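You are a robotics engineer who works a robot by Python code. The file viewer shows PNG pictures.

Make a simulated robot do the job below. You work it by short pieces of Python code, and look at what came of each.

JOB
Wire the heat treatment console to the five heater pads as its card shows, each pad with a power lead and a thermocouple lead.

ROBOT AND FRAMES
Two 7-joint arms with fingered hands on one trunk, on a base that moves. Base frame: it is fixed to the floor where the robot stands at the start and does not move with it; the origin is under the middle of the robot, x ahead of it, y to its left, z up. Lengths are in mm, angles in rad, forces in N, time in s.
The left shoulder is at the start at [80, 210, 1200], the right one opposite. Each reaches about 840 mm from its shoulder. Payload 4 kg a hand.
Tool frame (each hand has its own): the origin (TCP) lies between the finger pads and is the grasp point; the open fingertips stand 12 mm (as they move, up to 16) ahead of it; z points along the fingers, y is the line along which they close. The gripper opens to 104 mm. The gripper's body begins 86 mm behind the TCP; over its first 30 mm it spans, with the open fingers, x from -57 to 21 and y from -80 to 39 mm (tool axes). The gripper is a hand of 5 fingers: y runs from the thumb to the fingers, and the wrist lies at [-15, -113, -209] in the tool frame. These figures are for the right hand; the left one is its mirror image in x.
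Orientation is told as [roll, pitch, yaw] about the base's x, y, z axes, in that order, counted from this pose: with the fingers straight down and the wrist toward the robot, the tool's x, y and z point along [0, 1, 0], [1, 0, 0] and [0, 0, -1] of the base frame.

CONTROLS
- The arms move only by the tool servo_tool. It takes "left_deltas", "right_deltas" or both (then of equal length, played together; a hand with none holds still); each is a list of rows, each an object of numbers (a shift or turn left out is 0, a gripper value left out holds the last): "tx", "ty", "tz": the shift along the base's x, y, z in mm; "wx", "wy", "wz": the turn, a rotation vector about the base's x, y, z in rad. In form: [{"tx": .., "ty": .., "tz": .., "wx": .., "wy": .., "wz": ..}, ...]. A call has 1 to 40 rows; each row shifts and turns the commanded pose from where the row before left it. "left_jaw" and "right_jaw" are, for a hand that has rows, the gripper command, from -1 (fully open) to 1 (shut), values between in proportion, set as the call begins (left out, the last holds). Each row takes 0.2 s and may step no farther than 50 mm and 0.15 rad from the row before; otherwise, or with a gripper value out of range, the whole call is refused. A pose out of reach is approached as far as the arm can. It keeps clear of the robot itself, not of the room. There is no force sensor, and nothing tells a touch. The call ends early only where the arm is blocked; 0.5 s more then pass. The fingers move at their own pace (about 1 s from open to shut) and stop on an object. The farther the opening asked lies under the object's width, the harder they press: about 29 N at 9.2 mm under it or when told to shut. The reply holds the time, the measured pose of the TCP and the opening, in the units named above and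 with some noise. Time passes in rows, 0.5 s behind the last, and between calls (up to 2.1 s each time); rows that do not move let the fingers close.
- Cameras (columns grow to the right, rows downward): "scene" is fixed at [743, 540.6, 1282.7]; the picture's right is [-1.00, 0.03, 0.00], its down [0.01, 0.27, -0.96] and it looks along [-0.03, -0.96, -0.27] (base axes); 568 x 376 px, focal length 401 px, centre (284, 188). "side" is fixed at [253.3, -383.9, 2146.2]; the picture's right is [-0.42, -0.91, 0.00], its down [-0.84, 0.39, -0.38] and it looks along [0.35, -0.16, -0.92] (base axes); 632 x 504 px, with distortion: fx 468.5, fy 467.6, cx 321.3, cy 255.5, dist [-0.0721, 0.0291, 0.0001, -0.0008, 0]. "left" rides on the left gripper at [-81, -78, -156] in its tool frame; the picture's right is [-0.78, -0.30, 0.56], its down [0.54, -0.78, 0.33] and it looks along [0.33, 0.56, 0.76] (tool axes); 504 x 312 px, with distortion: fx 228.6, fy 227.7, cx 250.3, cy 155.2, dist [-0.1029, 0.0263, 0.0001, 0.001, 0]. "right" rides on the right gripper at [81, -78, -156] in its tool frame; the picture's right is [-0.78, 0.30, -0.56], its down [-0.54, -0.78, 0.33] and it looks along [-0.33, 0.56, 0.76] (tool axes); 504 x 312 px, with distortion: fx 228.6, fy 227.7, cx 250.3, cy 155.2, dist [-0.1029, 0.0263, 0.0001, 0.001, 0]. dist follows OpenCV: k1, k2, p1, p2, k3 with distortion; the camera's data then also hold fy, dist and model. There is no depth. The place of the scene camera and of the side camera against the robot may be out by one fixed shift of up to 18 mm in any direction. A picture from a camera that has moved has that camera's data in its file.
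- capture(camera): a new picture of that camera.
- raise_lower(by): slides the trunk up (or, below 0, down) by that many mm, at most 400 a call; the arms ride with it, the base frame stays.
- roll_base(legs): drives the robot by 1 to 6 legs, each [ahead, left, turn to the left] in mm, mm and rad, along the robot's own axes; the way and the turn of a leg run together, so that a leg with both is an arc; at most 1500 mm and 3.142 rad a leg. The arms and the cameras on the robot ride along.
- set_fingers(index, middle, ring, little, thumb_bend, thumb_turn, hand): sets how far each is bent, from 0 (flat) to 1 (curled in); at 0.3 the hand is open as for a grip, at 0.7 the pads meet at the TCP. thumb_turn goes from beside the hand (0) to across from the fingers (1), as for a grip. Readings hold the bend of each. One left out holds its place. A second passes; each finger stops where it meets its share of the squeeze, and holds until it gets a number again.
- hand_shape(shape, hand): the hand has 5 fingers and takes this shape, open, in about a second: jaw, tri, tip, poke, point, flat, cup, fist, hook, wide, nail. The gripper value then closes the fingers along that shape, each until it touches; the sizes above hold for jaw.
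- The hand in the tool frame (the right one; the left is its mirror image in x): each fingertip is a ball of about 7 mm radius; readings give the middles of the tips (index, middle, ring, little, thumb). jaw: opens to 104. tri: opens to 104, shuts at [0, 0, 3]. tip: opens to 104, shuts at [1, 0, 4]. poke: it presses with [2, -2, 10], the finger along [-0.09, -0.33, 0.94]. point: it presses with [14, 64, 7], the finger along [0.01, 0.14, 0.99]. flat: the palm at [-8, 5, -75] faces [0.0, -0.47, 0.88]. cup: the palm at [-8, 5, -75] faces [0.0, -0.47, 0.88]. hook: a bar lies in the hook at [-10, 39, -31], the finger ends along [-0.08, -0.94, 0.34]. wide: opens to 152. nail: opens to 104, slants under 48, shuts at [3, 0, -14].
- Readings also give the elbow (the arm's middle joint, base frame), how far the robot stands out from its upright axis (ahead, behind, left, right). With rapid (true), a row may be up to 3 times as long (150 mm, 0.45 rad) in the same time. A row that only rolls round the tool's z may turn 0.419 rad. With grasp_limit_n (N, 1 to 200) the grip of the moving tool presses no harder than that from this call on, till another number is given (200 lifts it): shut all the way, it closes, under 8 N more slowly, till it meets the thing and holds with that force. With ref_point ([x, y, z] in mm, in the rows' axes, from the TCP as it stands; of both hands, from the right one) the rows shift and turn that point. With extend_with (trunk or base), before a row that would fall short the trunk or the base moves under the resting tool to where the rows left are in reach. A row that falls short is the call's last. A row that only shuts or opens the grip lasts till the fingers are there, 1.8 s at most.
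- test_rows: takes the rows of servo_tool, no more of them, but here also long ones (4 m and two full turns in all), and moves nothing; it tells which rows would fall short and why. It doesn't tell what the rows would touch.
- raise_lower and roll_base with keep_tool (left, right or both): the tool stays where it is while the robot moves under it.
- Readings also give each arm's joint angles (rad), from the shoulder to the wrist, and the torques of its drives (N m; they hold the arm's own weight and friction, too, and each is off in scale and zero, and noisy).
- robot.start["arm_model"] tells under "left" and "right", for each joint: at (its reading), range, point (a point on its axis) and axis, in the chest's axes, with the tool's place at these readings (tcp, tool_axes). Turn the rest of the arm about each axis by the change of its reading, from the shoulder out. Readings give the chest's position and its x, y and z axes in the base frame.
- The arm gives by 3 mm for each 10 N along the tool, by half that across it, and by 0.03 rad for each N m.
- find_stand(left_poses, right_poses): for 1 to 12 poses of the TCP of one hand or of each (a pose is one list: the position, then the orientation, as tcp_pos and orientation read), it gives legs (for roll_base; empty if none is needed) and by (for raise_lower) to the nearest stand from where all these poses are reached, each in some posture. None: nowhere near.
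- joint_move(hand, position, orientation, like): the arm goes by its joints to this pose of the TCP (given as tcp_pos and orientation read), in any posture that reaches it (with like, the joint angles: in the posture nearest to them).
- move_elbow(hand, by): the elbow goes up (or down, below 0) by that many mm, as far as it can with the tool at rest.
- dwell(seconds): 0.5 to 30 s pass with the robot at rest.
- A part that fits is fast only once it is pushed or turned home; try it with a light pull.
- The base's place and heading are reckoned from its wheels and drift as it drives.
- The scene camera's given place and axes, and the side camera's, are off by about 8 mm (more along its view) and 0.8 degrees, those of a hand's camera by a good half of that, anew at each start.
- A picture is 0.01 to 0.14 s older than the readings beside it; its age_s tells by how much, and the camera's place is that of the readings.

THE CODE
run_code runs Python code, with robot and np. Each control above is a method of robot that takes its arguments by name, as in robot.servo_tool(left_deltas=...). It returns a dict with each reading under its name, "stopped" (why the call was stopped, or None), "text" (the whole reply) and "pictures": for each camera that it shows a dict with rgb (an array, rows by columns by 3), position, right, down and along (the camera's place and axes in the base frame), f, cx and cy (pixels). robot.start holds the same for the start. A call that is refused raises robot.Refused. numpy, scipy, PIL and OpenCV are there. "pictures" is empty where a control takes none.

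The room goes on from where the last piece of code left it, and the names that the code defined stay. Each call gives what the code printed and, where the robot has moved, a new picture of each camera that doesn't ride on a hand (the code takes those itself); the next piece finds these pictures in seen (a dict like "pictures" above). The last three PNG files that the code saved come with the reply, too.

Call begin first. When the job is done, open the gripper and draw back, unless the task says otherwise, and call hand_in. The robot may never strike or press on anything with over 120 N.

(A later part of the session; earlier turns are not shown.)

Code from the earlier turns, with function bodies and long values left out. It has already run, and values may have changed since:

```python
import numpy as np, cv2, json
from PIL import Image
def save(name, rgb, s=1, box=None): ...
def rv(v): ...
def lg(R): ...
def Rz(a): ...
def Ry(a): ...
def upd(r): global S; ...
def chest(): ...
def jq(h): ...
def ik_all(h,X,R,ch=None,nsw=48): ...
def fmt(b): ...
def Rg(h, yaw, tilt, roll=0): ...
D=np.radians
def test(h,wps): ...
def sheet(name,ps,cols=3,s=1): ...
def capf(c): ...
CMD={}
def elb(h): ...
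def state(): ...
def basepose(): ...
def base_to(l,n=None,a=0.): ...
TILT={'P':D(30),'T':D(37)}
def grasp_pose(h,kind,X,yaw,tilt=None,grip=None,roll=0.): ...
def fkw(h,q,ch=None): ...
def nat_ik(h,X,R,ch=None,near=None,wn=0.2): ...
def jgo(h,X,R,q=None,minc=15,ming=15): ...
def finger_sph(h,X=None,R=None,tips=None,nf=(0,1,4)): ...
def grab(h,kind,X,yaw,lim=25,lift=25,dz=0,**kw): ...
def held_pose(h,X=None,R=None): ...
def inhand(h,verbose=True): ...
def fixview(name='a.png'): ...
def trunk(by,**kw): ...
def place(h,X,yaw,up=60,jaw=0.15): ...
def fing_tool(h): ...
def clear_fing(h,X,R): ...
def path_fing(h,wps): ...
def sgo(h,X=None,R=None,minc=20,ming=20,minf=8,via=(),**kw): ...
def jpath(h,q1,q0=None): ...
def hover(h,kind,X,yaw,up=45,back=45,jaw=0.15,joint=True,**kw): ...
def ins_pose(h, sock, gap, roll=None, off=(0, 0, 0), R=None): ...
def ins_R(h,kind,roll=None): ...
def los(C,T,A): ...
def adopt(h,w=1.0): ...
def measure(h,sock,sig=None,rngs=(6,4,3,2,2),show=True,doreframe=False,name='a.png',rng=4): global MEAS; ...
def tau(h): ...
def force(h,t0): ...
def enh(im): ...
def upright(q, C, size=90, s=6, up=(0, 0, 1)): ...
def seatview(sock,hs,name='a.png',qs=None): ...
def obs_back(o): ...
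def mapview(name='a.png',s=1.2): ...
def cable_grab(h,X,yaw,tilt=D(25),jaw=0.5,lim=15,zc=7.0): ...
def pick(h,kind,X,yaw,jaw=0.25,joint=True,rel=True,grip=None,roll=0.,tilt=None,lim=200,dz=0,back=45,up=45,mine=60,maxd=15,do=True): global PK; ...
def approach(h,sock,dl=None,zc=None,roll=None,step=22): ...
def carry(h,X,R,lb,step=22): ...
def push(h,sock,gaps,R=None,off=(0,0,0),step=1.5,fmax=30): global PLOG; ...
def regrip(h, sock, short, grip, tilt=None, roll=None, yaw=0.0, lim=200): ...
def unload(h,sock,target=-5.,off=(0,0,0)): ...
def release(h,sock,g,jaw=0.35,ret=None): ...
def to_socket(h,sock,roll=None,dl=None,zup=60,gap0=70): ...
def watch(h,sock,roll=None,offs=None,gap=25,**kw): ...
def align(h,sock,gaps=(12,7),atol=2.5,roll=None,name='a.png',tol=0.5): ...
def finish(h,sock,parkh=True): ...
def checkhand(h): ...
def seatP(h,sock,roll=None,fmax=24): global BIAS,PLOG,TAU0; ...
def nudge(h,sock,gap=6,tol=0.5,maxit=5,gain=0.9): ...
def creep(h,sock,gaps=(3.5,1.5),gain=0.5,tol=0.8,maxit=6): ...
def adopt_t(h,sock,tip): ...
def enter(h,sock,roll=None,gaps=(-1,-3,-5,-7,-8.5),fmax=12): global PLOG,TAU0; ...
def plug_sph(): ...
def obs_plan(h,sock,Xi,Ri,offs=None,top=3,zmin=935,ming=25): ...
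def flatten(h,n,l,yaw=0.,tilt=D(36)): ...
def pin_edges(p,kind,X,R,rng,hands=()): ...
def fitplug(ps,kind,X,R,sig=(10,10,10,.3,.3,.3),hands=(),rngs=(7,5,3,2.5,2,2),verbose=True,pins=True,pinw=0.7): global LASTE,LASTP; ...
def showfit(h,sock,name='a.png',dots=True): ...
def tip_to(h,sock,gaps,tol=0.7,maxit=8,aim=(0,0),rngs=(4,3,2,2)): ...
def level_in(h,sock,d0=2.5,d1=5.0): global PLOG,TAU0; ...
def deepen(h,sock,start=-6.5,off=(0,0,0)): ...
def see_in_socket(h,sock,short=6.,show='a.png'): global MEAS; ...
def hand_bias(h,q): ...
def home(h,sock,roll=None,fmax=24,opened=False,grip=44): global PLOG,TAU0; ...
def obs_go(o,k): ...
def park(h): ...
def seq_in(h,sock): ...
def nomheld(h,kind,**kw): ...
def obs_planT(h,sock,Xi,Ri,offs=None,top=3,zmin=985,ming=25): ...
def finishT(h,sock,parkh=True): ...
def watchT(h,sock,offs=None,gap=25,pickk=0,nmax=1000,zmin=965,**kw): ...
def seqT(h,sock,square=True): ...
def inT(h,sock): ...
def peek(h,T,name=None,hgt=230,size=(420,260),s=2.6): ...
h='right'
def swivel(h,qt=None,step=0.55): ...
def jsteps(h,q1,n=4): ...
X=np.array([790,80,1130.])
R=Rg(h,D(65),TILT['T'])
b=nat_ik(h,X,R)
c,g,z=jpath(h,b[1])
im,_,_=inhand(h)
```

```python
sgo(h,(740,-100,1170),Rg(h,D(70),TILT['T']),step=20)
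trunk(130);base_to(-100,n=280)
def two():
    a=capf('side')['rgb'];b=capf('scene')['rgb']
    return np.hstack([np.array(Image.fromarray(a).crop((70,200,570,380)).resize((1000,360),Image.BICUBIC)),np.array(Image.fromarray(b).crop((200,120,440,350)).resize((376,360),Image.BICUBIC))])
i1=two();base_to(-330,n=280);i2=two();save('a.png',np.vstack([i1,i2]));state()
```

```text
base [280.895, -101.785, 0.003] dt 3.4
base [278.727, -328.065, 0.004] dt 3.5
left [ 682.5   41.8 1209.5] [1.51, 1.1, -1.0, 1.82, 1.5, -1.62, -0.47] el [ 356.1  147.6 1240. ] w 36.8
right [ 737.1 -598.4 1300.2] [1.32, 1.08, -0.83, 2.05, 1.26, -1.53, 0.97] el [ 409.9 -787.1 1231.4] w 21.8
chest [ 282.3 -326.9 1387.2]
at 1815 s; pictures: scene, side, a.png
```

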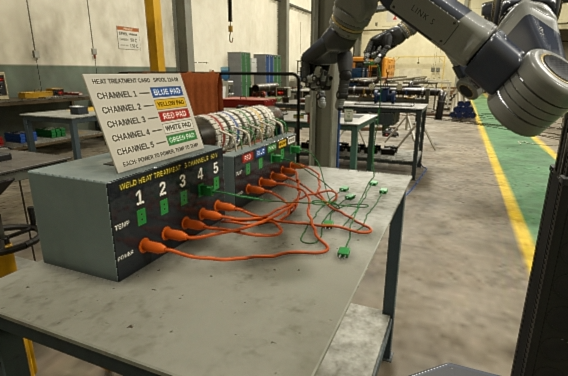

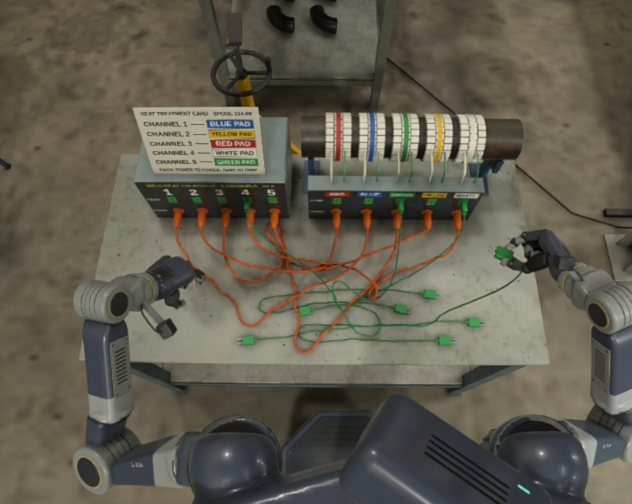

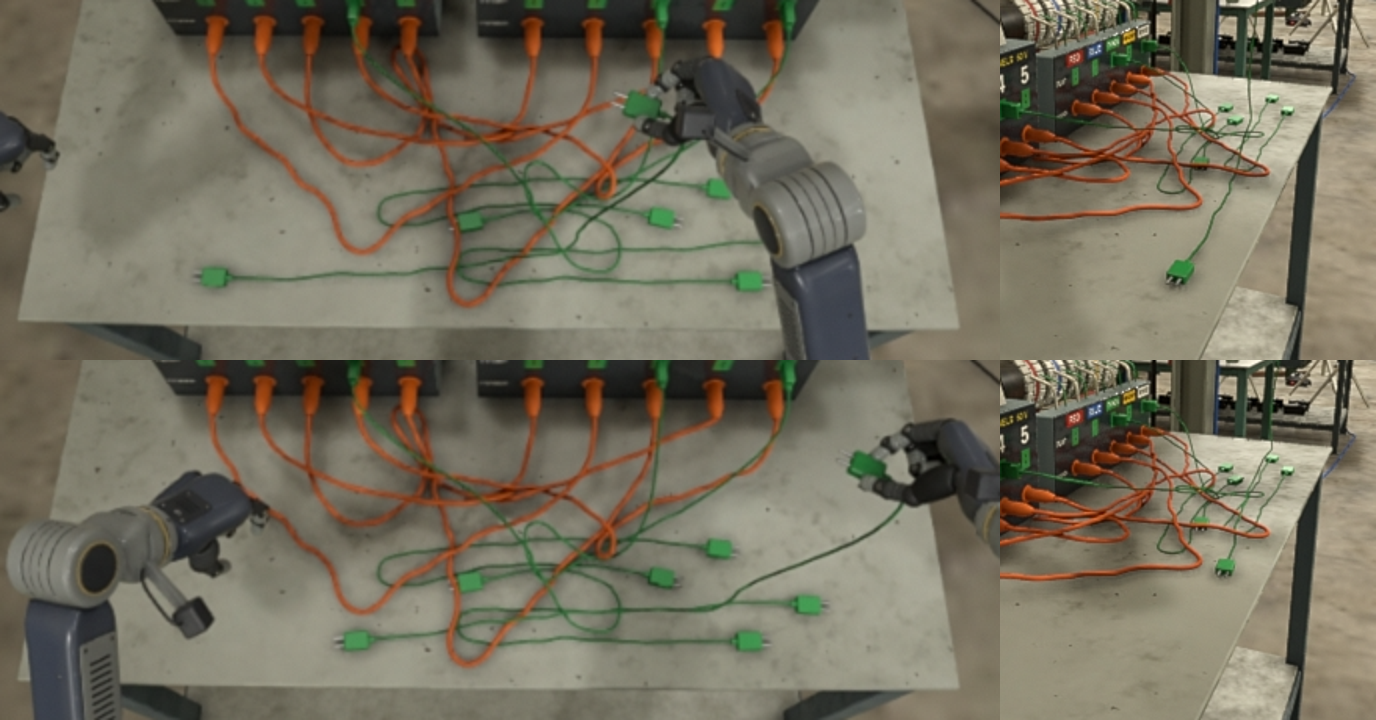

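```python
base_to(-480,n=280);i1=two()
sgo(h,CMD[h][0]+[0,-70,40],step=8);i2=two()
sgo(h,CMD[h][0]+[0,-40,50],step=8,hold=2);i3=two();save('a.png',np.vstack([i1,i2,i3]));state()
```

```text
base [282.739, -478.761, 0.002] dt 4.8
left [ 685.4 -113.1 1209. ] [1.51, 1.09, -1.0, 1.82, 1.5, -1.62, -0.47] el [ 359.7   -6.  1240. ] w 36.8
right [ 738.  -865.3 1390.3] [1.35, 1.34, -0.61, 1.64, 1.5, -1.66, 0.72] el [ 411.3 -973.8 1303.1] w 21.8
chest [ 282.7 -480.9 1388.3]
at 1826 s; pictures: scene, side, a.png
```

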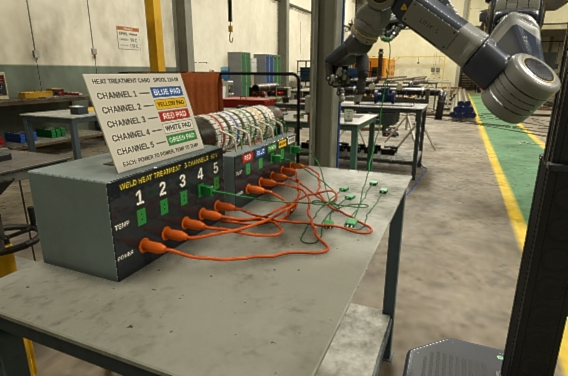

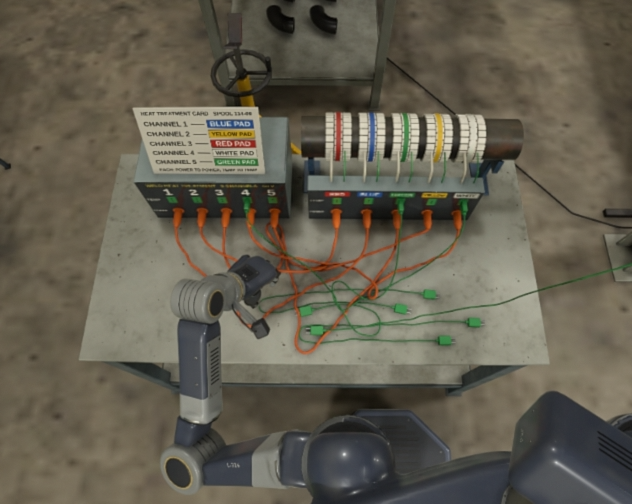

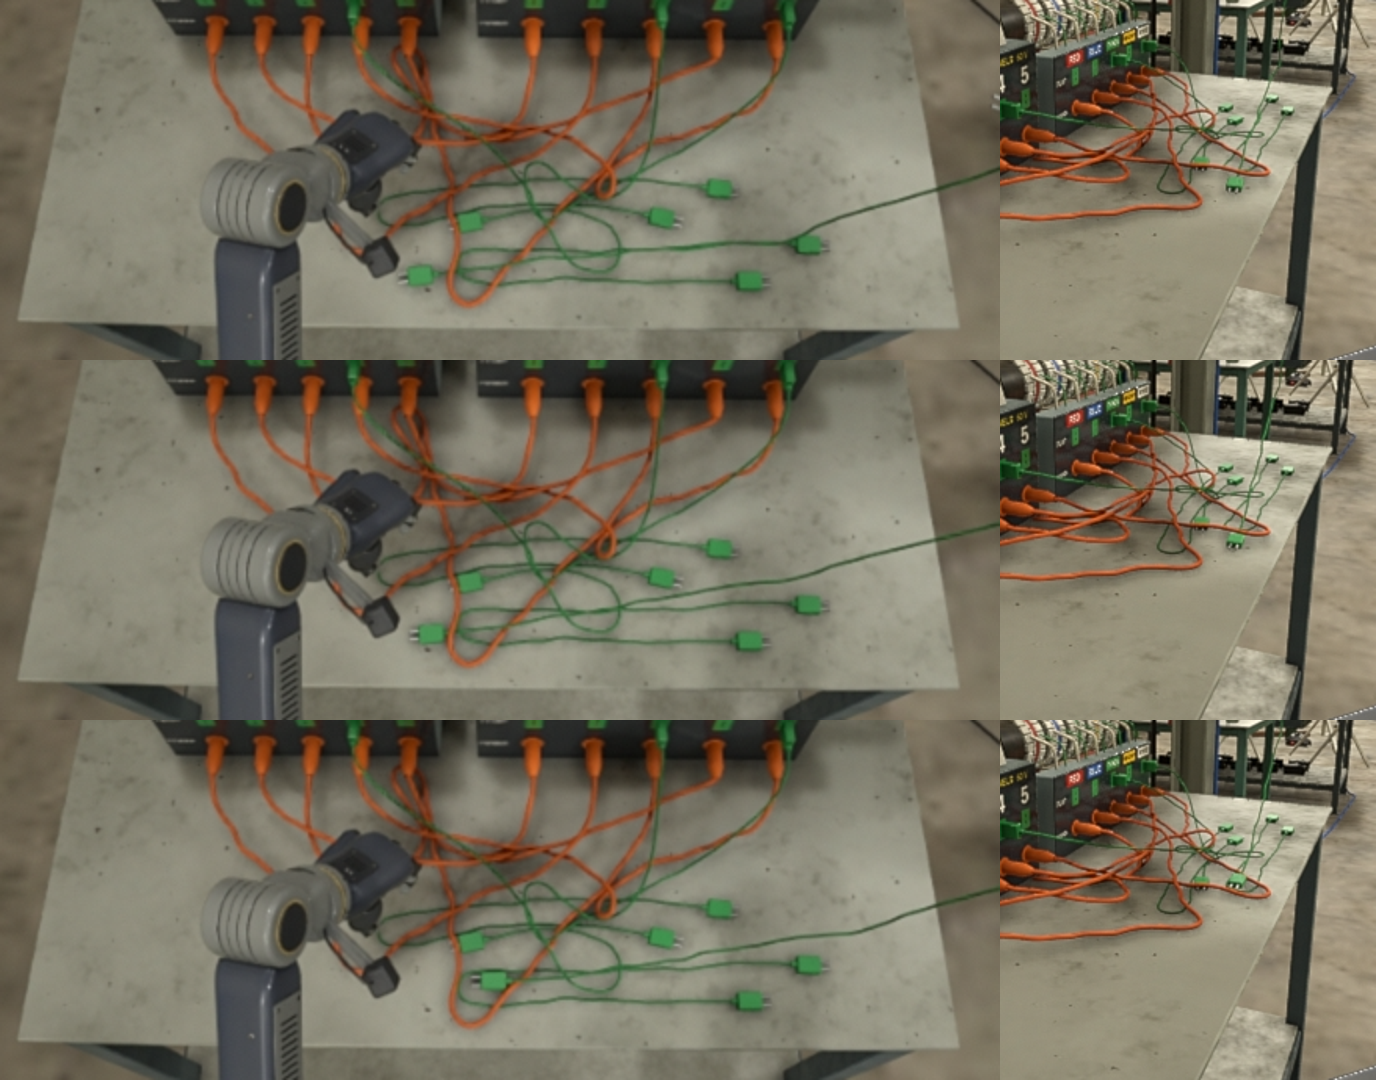

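```python
base_to(-330,n=280);trunk(120);base_to(-130,n=280);i1=two()
trunk(130);upd(robot.dwell(seconds=1));i2=two();save('a.png',np.vstack([i1,i2]));state()
```

```text
base [276.392, -329.436, -0.001] dt 4.7
base [282.368, -136.052, 0.003] dt 3.2
left [ 683.1  231.6 1288.8] [1.5, 1.1, -1.0, 1.81, 1.51, -1.62, -0.47] el [ 359.5  336.4 1317.3] w 36.8
right [ 738.5 -518.6 1469.2] [1.35, 1.34, -0.6, 1.64, 1.5, -1.66, 0.72] el [ 412.6 -631.2 1379.1] w 21.2
chest [ 281.  -135.7 1462.8]
at 1838 s; pictures: scene, side, a.png
```

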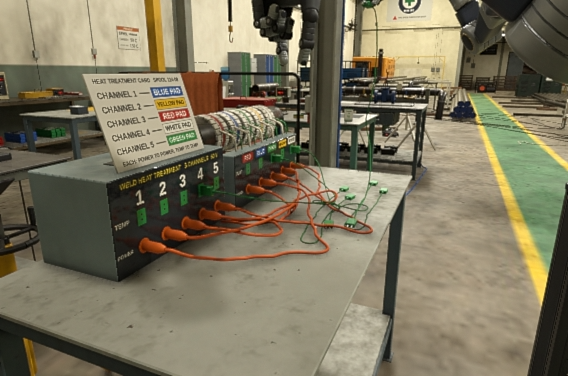

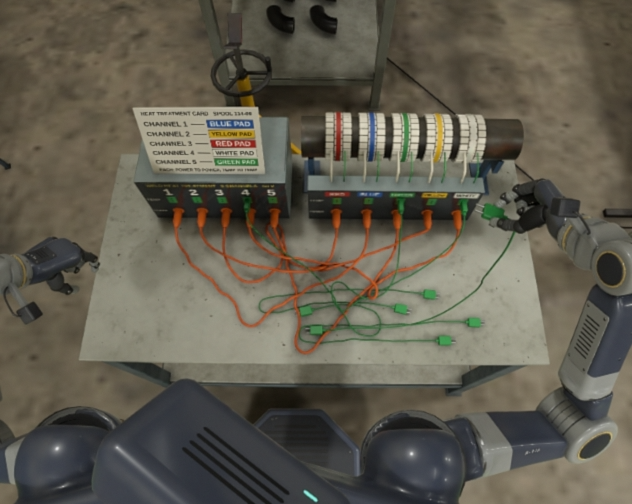

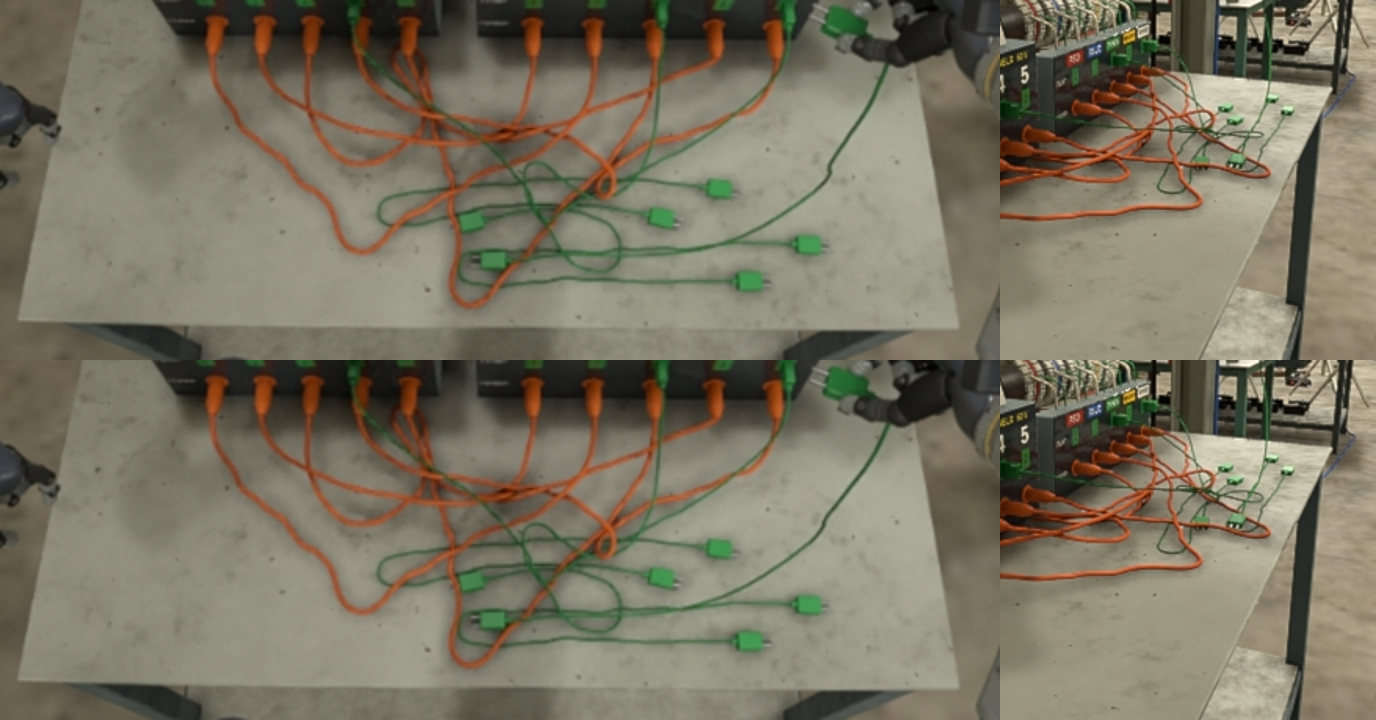

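```python
c0,Rc=chest()
for yaw in(30,45,60,75,90):
    X,R=grasp_pose('left','T',(760,250),D(yaw));best=[]
    for bl in range(-450,301,75):
        for bn in(320,250):
            ch=(np.array([bn,bl,1258.]),Rc);b=nat_ik('left',X,R,ch=ch)
            if b: best.append((b[0],bl,bn,b))
    best.sort(key=lambda t:-t[0])
    print(yaw,[(t[1],t[2],fmt(t[3])) for t in best[:2]])
for yaw in(-30,-45,-60):
    X,R=grasp_pose('right','T',(760,-250),D(yaw));best=[]
    for bl in range(-300,451,75):
        ch=(np.array([320,bl,1258.]),Rc);b=nat_ik('right',X,R,ch=ch)
        if b: best.append((b[0],bl,b))
    best.sort(key=lambda t:-t[0])
    print(yaw,[(t[1],fmt(t[2])) for t in best[:1]])
```

```text
30 [(-375, 250, 'q=[0.99, 0.58, -0.7, 1.15, -0.44, -1.21, 2.09] m=0.80 cl=112 cb=112 el=[398.0, -28.0, 998.0]'), (-225, 250, 'q=[0.76, 0.37, -0.72, 1.42, -0.62, -1.5, 2.25] m=0.51 cl=104 cb=64 el=[385.0, 62.0, 972.0]')]
45 [(-375, 250, 'q=[0.85, 0.71, -0.72, 0.97, -0.44, -1.43, 2.39] m=0.58 cl=113 cb=125 el=[437.0, -16.0, 1020.0]'), (-450, 250, 'q=[0.86, 0.84, -0.63, 0.71, -0.42, -1.23, 2.33] m=0.67 cl=113 cb=146 el=[456.0, -68.0, 1045.0]')]
60 [(-450, 320, 'q=[0.93, 0.78, -0.67, 0.82, -0.43, -1.46, 2.48] m=0.53 cl=113 cb=142 el=[506.0, -69.0, 1034.0]'), (-375, 250, 'q=[0.49, 0.81, -0.12, 0.68, -0.8, -1.48, 2.51] m=0.49 cl=113 cb=109 el=[504.0, -64.0, 1036.0]')]
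75 [(-375, 320, 'q=[0.27, 0.79, 0.53, 0.77, -1.25, -1.52, 2.53] m=0.47 cl=113 cb=85 el=[592.0, -117.0, 1034.0]'), (-450, 320, 'q=[0.68, 0.95, -0.3, 0.44, -0.63, -1.51, 2.67] m=0.33 cl=113 cb=146 el=[573.0, -85.0, 1068.0]')]
90 [(-150, 250, 'q=[0.11, 1.11, -0.73, 0.17, 0.14, -1.95, -2.93] m=0.06 cl=111 cb=124 el=[586.0, 106.0, 1111.0]'), (-225, 320, 'q=[0.55, 1.36, -2.24, 0.78, 1.55, -1.77, -2.64] m=0.24 cl=111 cb=185 el=[641.0, 156.0, 1206.0]')]
-30 [(450, 'q=[1.3, 0.6, -0.8, 1.15, -0.31, -1.05, 1.93] m=0.57 cl=112 cb=125 el=[427.0, 87.0, 1003.0]')]
-45 [(450, 'q=[1.08, 0.65, -0.64, 1.03, -0.47, -1.25, 2.19] m=0.76 cl=112 cb=123 el=[468.0, 89.0, 1010.0]')]
-60 [(450, 'q=[0.94, 0.8, -0.68, 0.8, -0.41, -1.44, 2.48] m=0.52 cl=113 cb=141 el=[508.0, 71.0, 1038.0]')]
at 1838 s; pictures: none, as the robot has not moved
```

```python
R1=Ry(-D(55))@Rg(h,D(10),TILT['T']);print(R1.round(2))
wp=[(np.array([740,-450,1600.]),rv(0.5*lg(R1@CMD[h][1].T))@CMD[h][1]),(np.array([740,-300,1750.]),R1),(np.array([740,-260,1860.]),R1)]
print(test(h,wp)['text'][:500])
for X,R in wp: b=nat_ik(h,X,R,near=jq(h));print(fmt(b) if b else None)
```

```text
[[-0.   0.1  1. ]
 [ 0.1 -1.   0.1]
 [ 1.   0.1  0. ]]
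right hand would fall short: row 4, 5, 6, 7 (row 4: the arm would meet the robot's body; short by 24.0 mm and 0.07 rad; no clear posture reaches the last pose from here; it does with the base 0.0 mm ahead and 100.0 to the left; it does with the tool turned by [-0.052, -0.14, 0.209] rad about the base axes; with extend_with the robot looks for a place from which the rows are in reach)
right fingertips at the last pose, as now bent (base frame): [[555.0, -571.0, 1863.0], [503.0, -534.0, 1850.0], [
q=[1.38, 1.51, -0.54, 2.06, 1.17, -1.43, 1.67] m=0.49 cl=543 cb=167 el=[408.0, -638.0, 1428.0]
q=[-0.69, 1.52, 0.01, 1.86, -1.22, -1.53, 1.25] m=0.48 cl=474 cb=73 el=[588.0, -151.0, 1426.0]
q=[-0.58, 1.88, -0.2, 1.41, -1.07, -1.7, 1.43] m=0.29 cl=506 cb=87 el=[606.0, -187.0, 1535.0]
at 1838 s; pictures: scene, side
```

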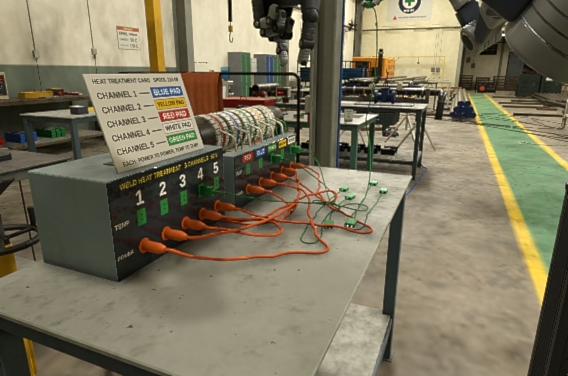

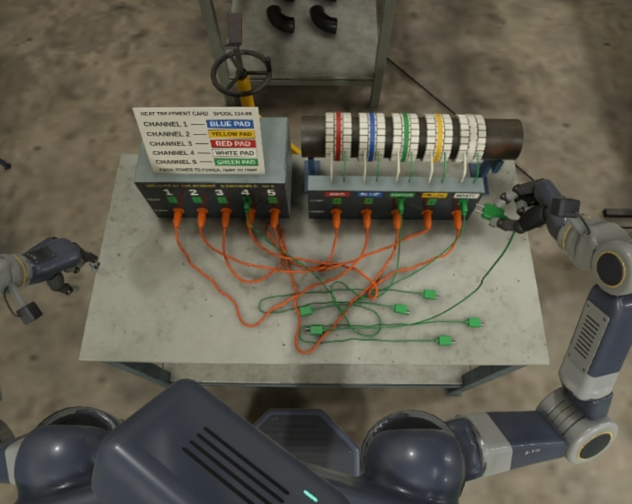

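```python
base_to(100,n=280)
R1=Rz(D(55))@Ry(-D(50))@Rg(h,0,TILT['T'])
wp=[(np.array([740,-270,1620.]),rv(0.55*lg(R1@CMD[h][1].T))@CMD[h][1]),(np.array([720,-250,1760.]),R1),(np.array([720,-240,1870.]),R1)]
t=test(h,wp)['text'];print(t[:500])
if 'every row is in reach' in t:
    sgo(h,*wp[0],step=20);sgo(h,*wp[1],step=12);i1=two();sgo(h,*wp[2],step=10,hold=5);i2=two();save('a.png',np.vstack([i1,i2]));state()
```

```text
base [276.763, 91.533, 0.001] dt 3.0
right hand would fall short: row 5, 6 (row 5: the arm would meet the robot's body; short by 13.0 mm and 0.0 rad; no clear posture reaches the last pose from here; it does with the tool turned by [0.192, -0.314, 0.367] rad about the base axes; with extend_with the robot looks for a place from which the rows are in reach)
right fingertips at the last pose, as now bent (base frame): [[560.0, -542.0, 1871.0], [496.0, -556.0, 1865.0], [489.0, -558.0, 1850.0], [484.0, -559.0, 1838.0], [543.0, -513.0,
at 1842 s; pictures: scene, side
```

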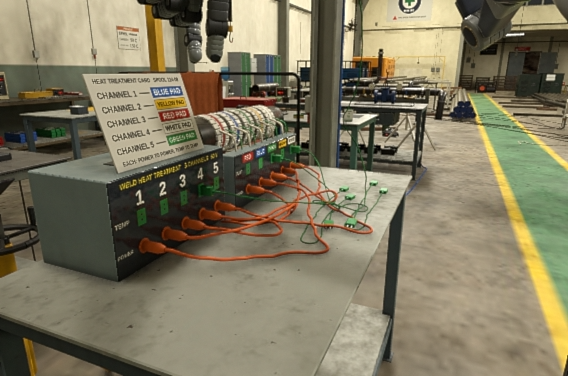

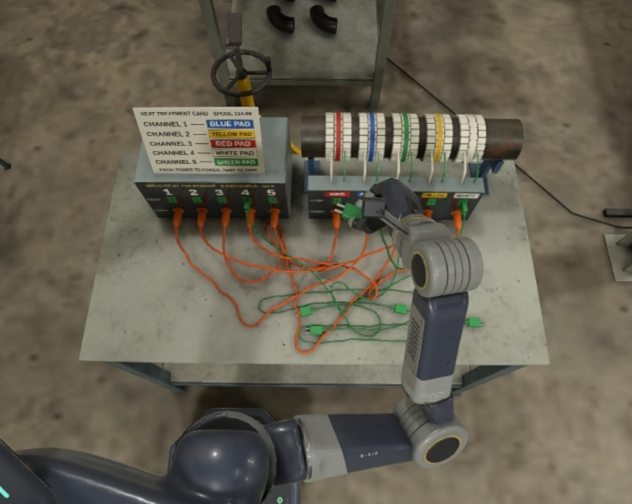

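```python
res=[]
for a in(30,55,80):
    for bb in(70,90,110):
        R1=Rz(D(a))@Ry(-D(bb))@Rg(h,0,TILT['T'])
        wp=[(np.array([740,-270,1640.]),rv(0.55*lg(R1@CMD[h][1].T))@CMD[h][1]),(np.array([720,-250,1780.]),R1),(np.array([720,-240,1870.]),R1)]
        t=test(h,wp)['text'];ok='every row is in reach' in t;print(a,bb,ok,'' if ok else t[:130])
        if ok: res.append((a,bb,wp))
```

```text
30 70 False right hand would fall short: row 6 (row 6: the arm would meet the robot's body; short by 35.0 mm and 0.0 rad; another posture of t
30 90 True 
30 110 True 
55 70 True 
55 90 True 
55 110 True 
80 70 False right hand would fall short: row 5 (row 5: the arm would meet the robot's body; short by 7.0 mm and 0.0 rad; no clear posture reac
80 90 True 
80 110 True
at 1842 s; pictures: scene, side
```

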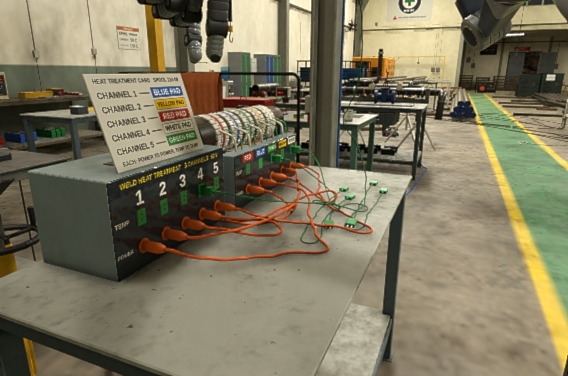

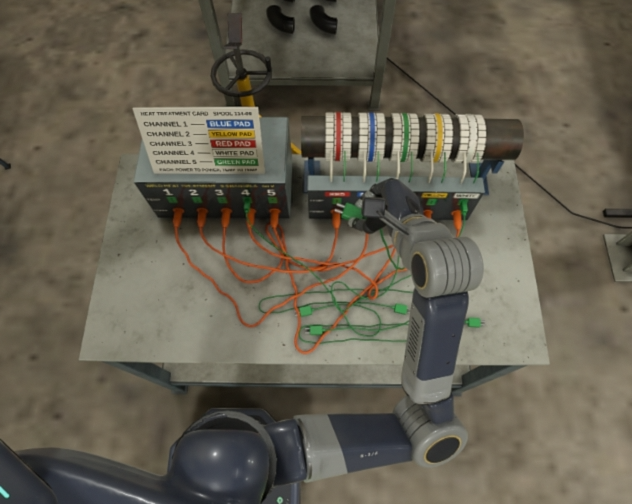

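```python
wp=[r[2] for r in res if r[:2]==(55,90)][0]
def two():
    a=capf('side')['rgb'];b=capf('scene')['rgb']
    return np.hstack([np.array(Image.fromarray(a).crop((70,170,570,380)).resize((1000,420),Image.BICUBIC)),np.array(Image.fromarray(b).crop((180,80,440,360)).resize((390,420),Image.BICUBIC))])
sgo(h,*wp[0],step=20,rot=0.08);sgo(h,*wp[1],step=12,rot=0.08);i1=two();sgo(h,*wp[2],step=8,hold=5);i2=two();save('a.png',np.vstack([i1,i2]));state()
```

```text
left [ 682.6  460.8 1288.6] [1.51, 1.09, -1.0, 1.82, 1.5, -1.62, -0.48] el [ 356.5  566.  1320.1] w 36.8
right [ 720.  -240.4 1870.6] [1.05, 1.56, -0.22, 1.68, 1.12, -0.89, 2.21] el [ 500.7 -377.9 1440.7] w 21.7
chest [ 279.9   94.2 1466.8]
at 1855 s; pictures: scene, side, a.png
```

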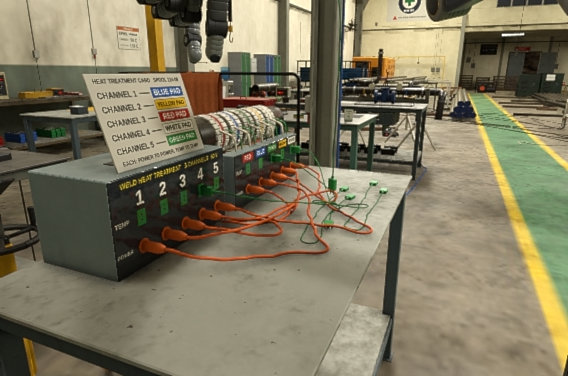

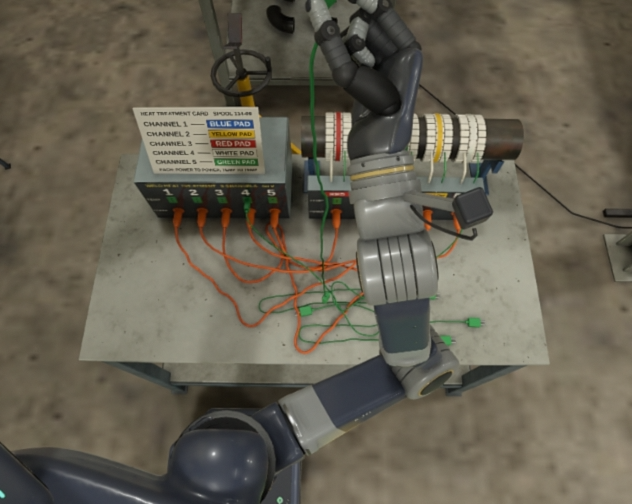

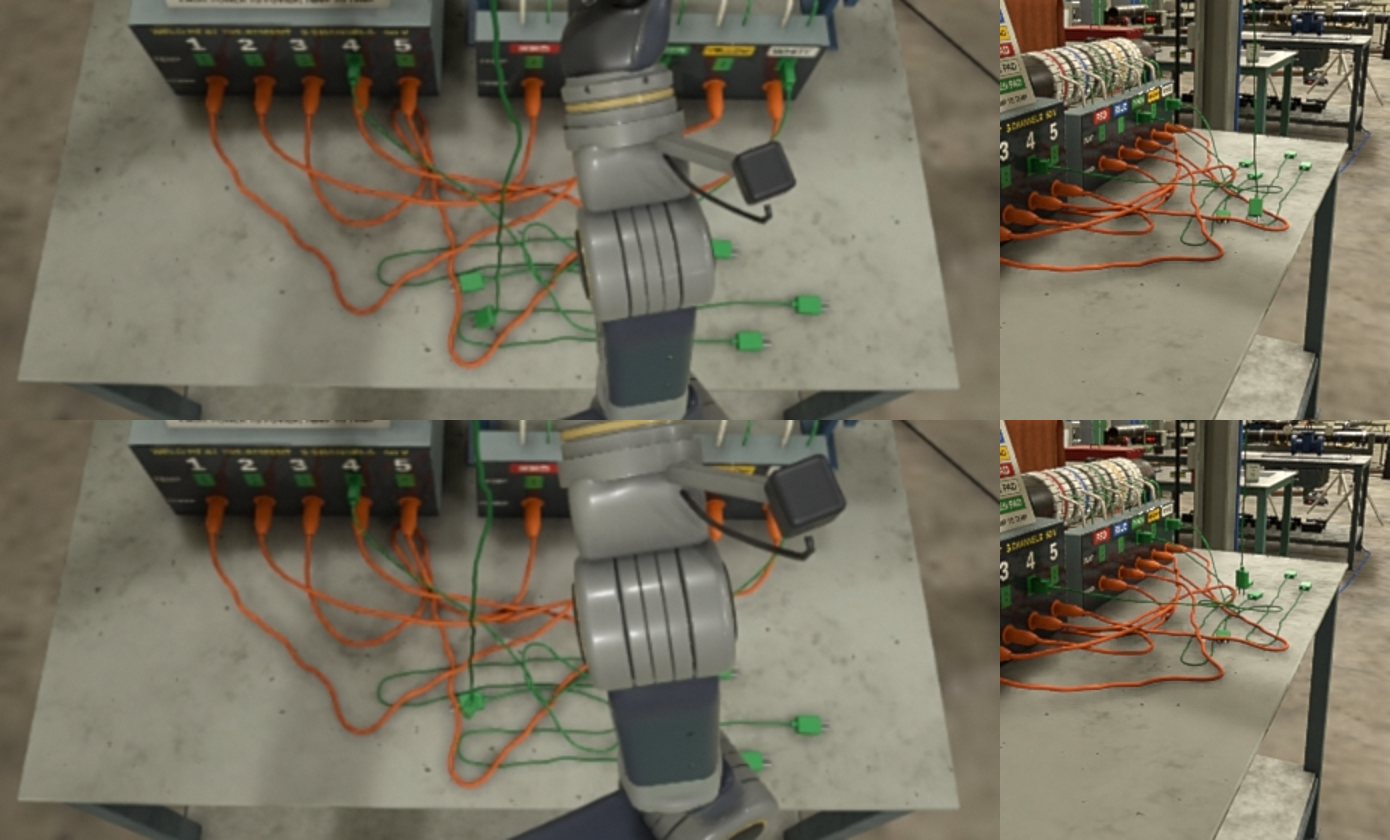

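```python
base_to(225,n=300)
R1=CMD[h][1];R2=Rz(D(25))@R1
for R in(R2,R1,Rz(D(45))@R1):
    t=test(h,[(np.array([790,230,1860.]),R)])['text'];print(t[:200])
    if 'every row is in reach' in t: break
sgo(h,(790,230,1860),R,step=12,hold=10);i1=two();upd(robot.dwell(seconds=3));i2=two();save('a.png',np.vstack([i1,i2]));state()
```

```text
base [298.163, 230.209, 0.0] dt 6.7
every row is in reach
right fingertips at the last pose, as now bent (base frame): [[835.0, -145.0, 1863.0], [795.0, -170.0, 1818.0], [796.0, -165.0, 1801.0], [797.0, -161.0, 1789.0], [808.0, -126.0, 
left [ 705.4  593.9 1288.2] [1.51, 1.11, -1.0, 1.81, 1.51, -1.62, -0.47] el [ 380.   699.5 1319.6] w 36.8
right [ 791.3  230.8 1856.6] [0.23, 1.64, -0.52, 1.64, 0.51, -0.83, 2.61] el [ 668.7  -65.1 1465.3] w 21.5
chest [ 302.2  225.4 1461.9]
at 1876 s; pictures: scene, side, a.png
```

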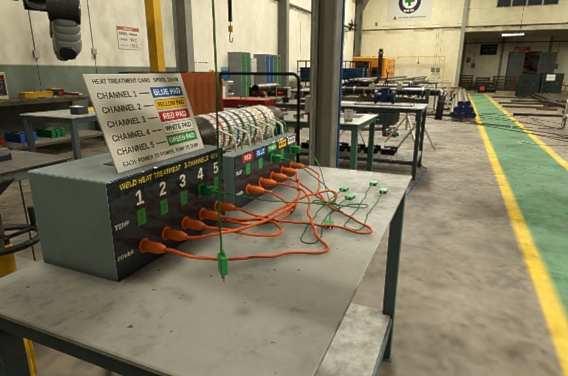

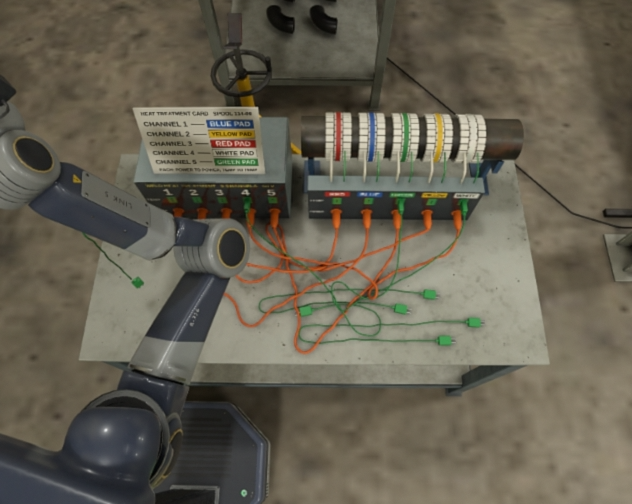

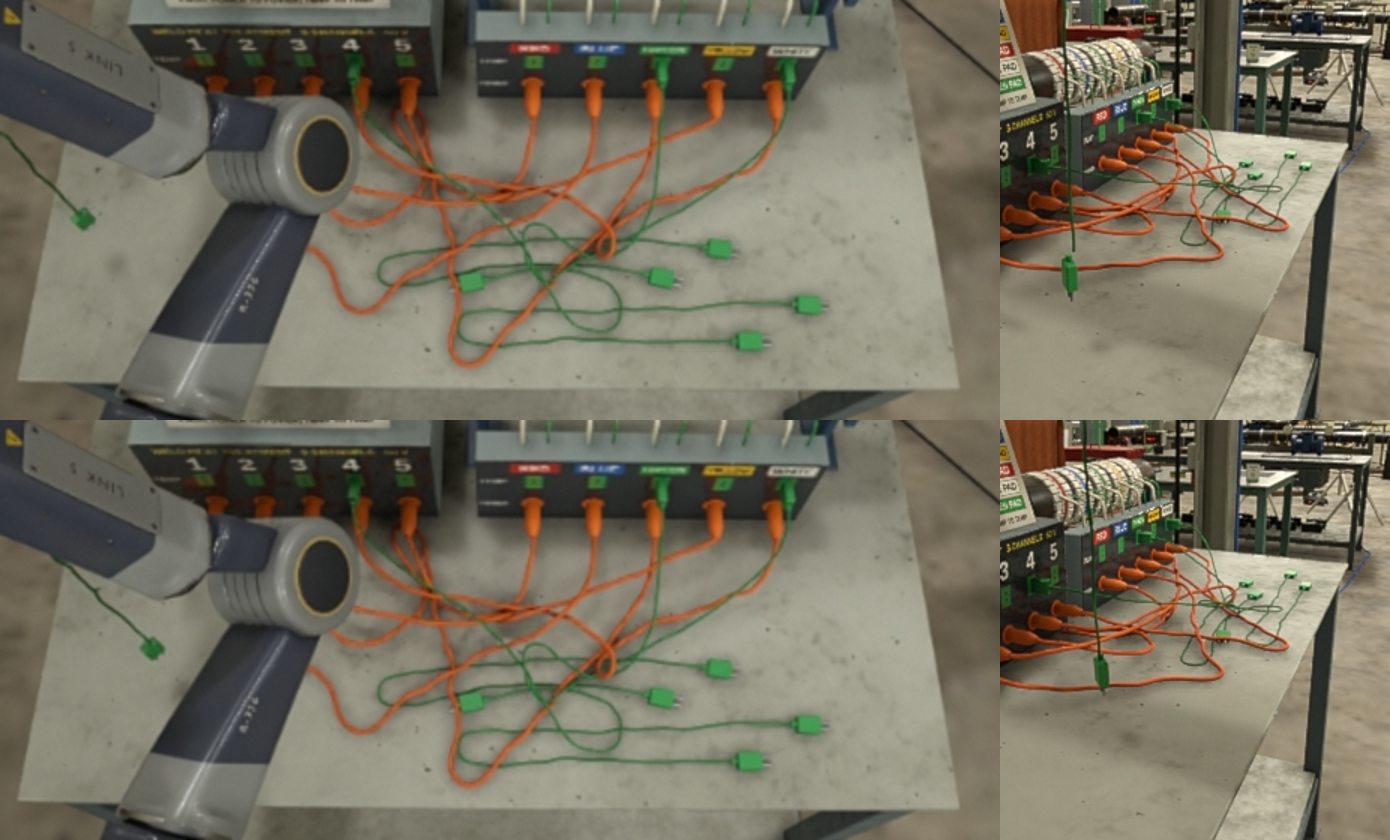

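```python
upd(robot.dwell(seconds=10))
sgo(h,(820,240,1790),None,step=6,hold=3);sgo(h,(810,240,1772),None,step=2,hold=8);i1=two()
sgo(h,(720,250,1740),None,step=8);sgo(h,(690,240,1680),None,step=10,hold=3);i2=two();save('a.png',np.vstack([i1,i2]));state()
```

```text
left [ 705.5  593.9 1288.1] [1.51, 1.11, -1.0, 1.81, 1.51, -1.62, -0.47] el [ 380.6  699.2 1318.2] w 36.8
right [ 689.5  240.2 1680. ] [0.14, 0.98, -0.63, 2.31, 0.06, -0.99, 2.6] el [ 614.7  -25.9 1279.1] w 21.0
chest [ 301.9  226.7 1462.6]
at 1906 s; pictures: scene, side, a.png
```

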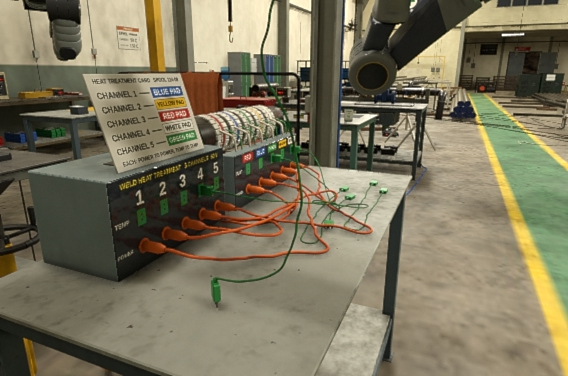

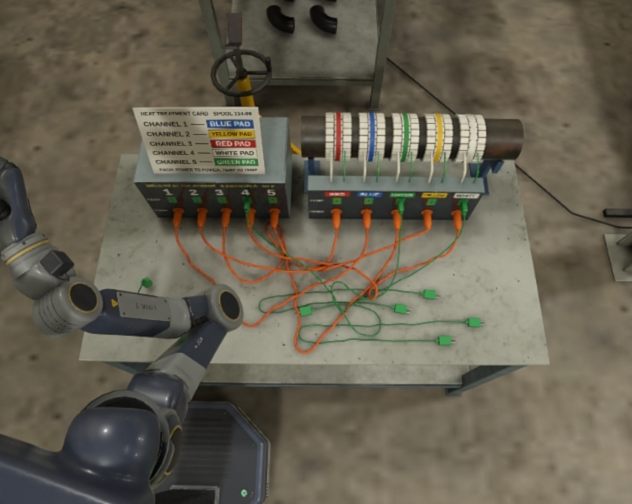

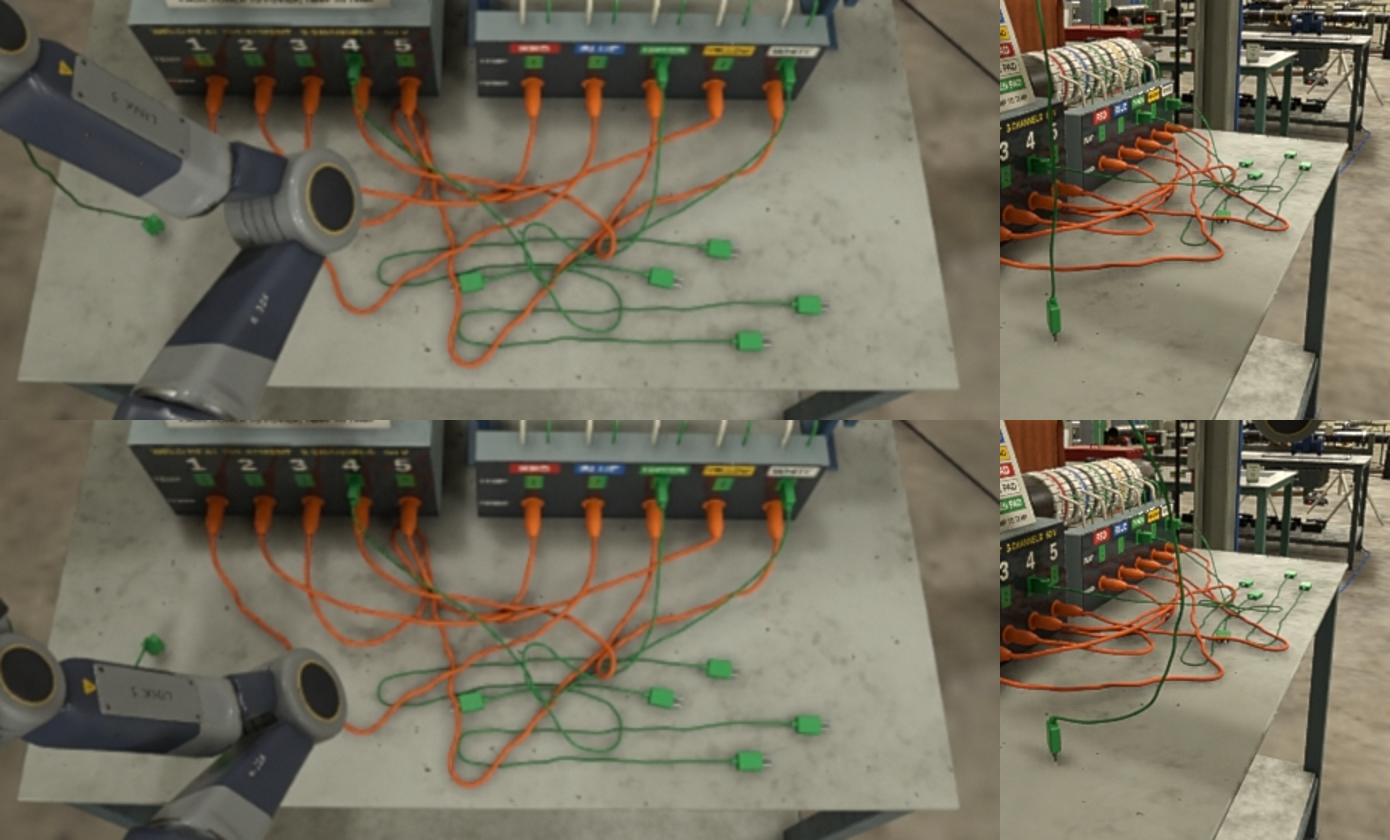

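```python
base_to(170,n=190);i1=two()
base_to(0,n=220);i2=two();save('a.png',np.vstack([i1,i2]));state()
```

```text
base [195.11, 167.385, -0.004] dt 3.4
base [218.434, 2.116, -0.004] dt 4.2
left [ 622.7  367.6 1288.5] [1.51, 1.11, -1.0, 1.81, 1.51, -1.62, -0.47] el [ 294.   474.4 1318.8] w 36.8
right [ 606.2   15.7 1680.5] [0.13, 0.98, -0.63, 2.31, 0.06, -1.0, 2.6] el [ 533.4 -253.9 1282.4] w 21.1
chest [ 218.3    1.3 1462.2]
at 1914 s; pictures: scene, side, a.png
```

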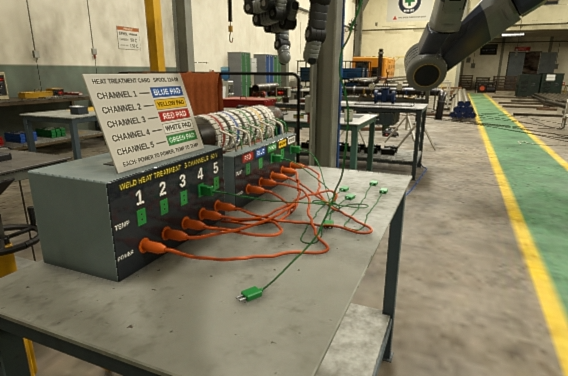

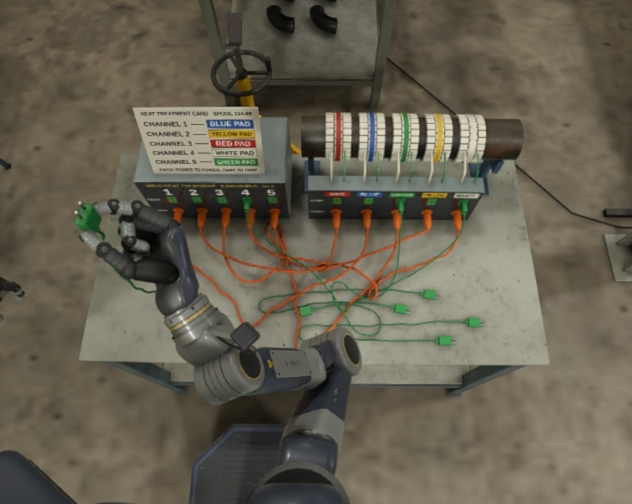

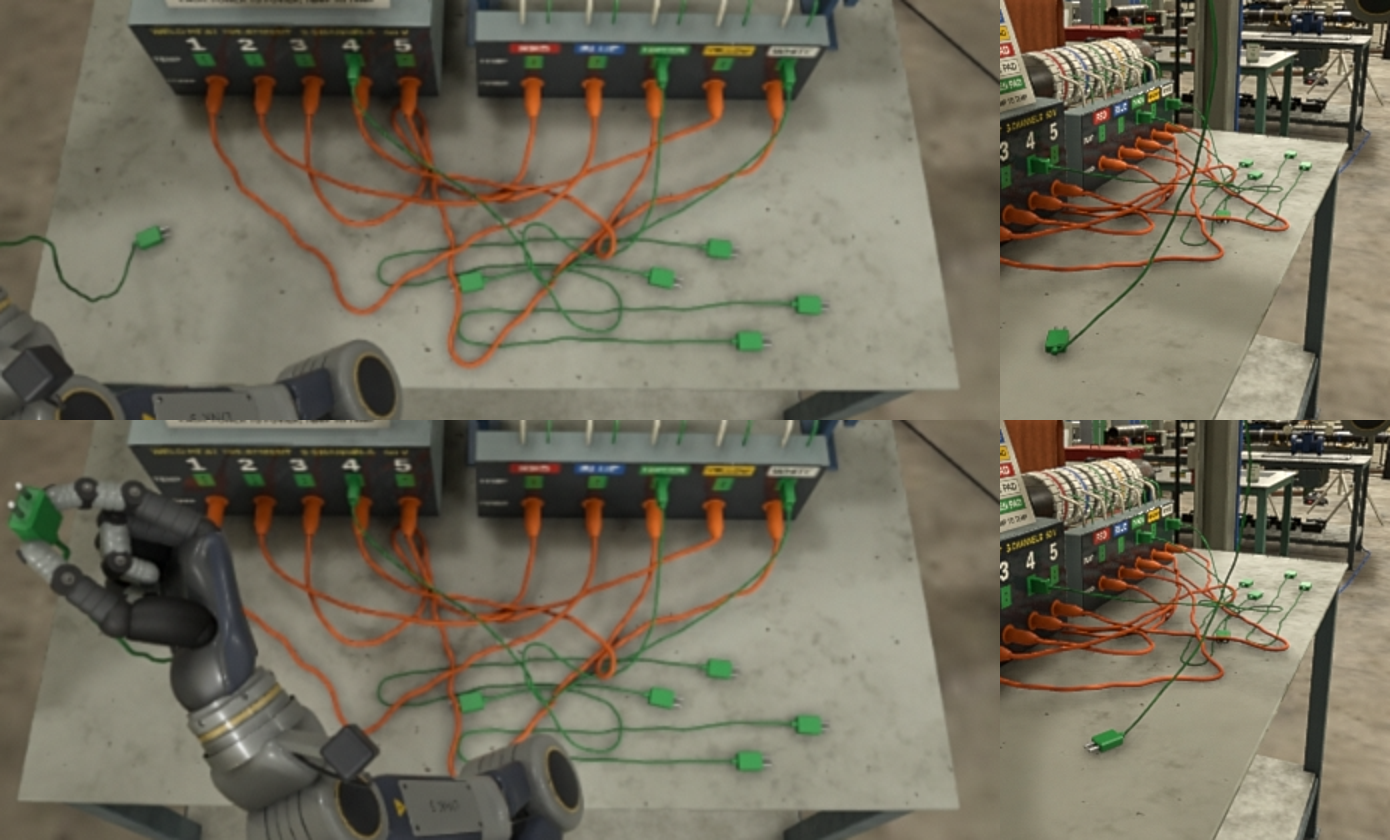

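```python
trunk(-205);base_to(-60,n=290)
Rt=Rg(h,D(55),TILT['T'])
wp=[(np.array([740,-120,1380.]),rv(0.5*lg(Rt@CMD[h][1].T))@CMD[h][1]),(np.array([790,-200,1200.]),Rt)]
t=test(h,wp)['text'];print(t[:300])
sgo(h,*wp[0],step=20,rot=0.08);sgo(h,*wp[1],step=20,rot=0.08);save('a.png',two());state();im,_,_=inhand(h);sheet('p.png',[im],1)
```

```text
base [287.045, -64.437, -0.006] dt 2.9
every row is in reach
right fingertips at the last pose, as now bent (base frame): [[638.0, -539.0, 1198.0], [591.0, -545.0, 1242.0], [575.0, -551.0, 1238.0], [564.0, -556.0, 1234.0], [621.0, -511.0, 1198.0]]
left [ 692.9  303.  1083.7] [1.51, 1.1, -1.0, 1.81, 1.5, -1.62, -0.47] el [ 367.2  410.1 1113.7] w 36.8
right [ 791.1 -201.7 1199.9] [0.78, 1.36, -0.98, 2.08, 0.86, -1.72, 1.76] el [ 561.3 -489.6 1189. ] w 21.1
chest [ 290.   -61.5 1261. ]
in hand: shift [-0.3 -0.3 -0.4] turn deg [-0.4 -4.  -0.5] edges 61 w 21.1
at 1929 s; pictures: scene, side, a.png, p.png
```

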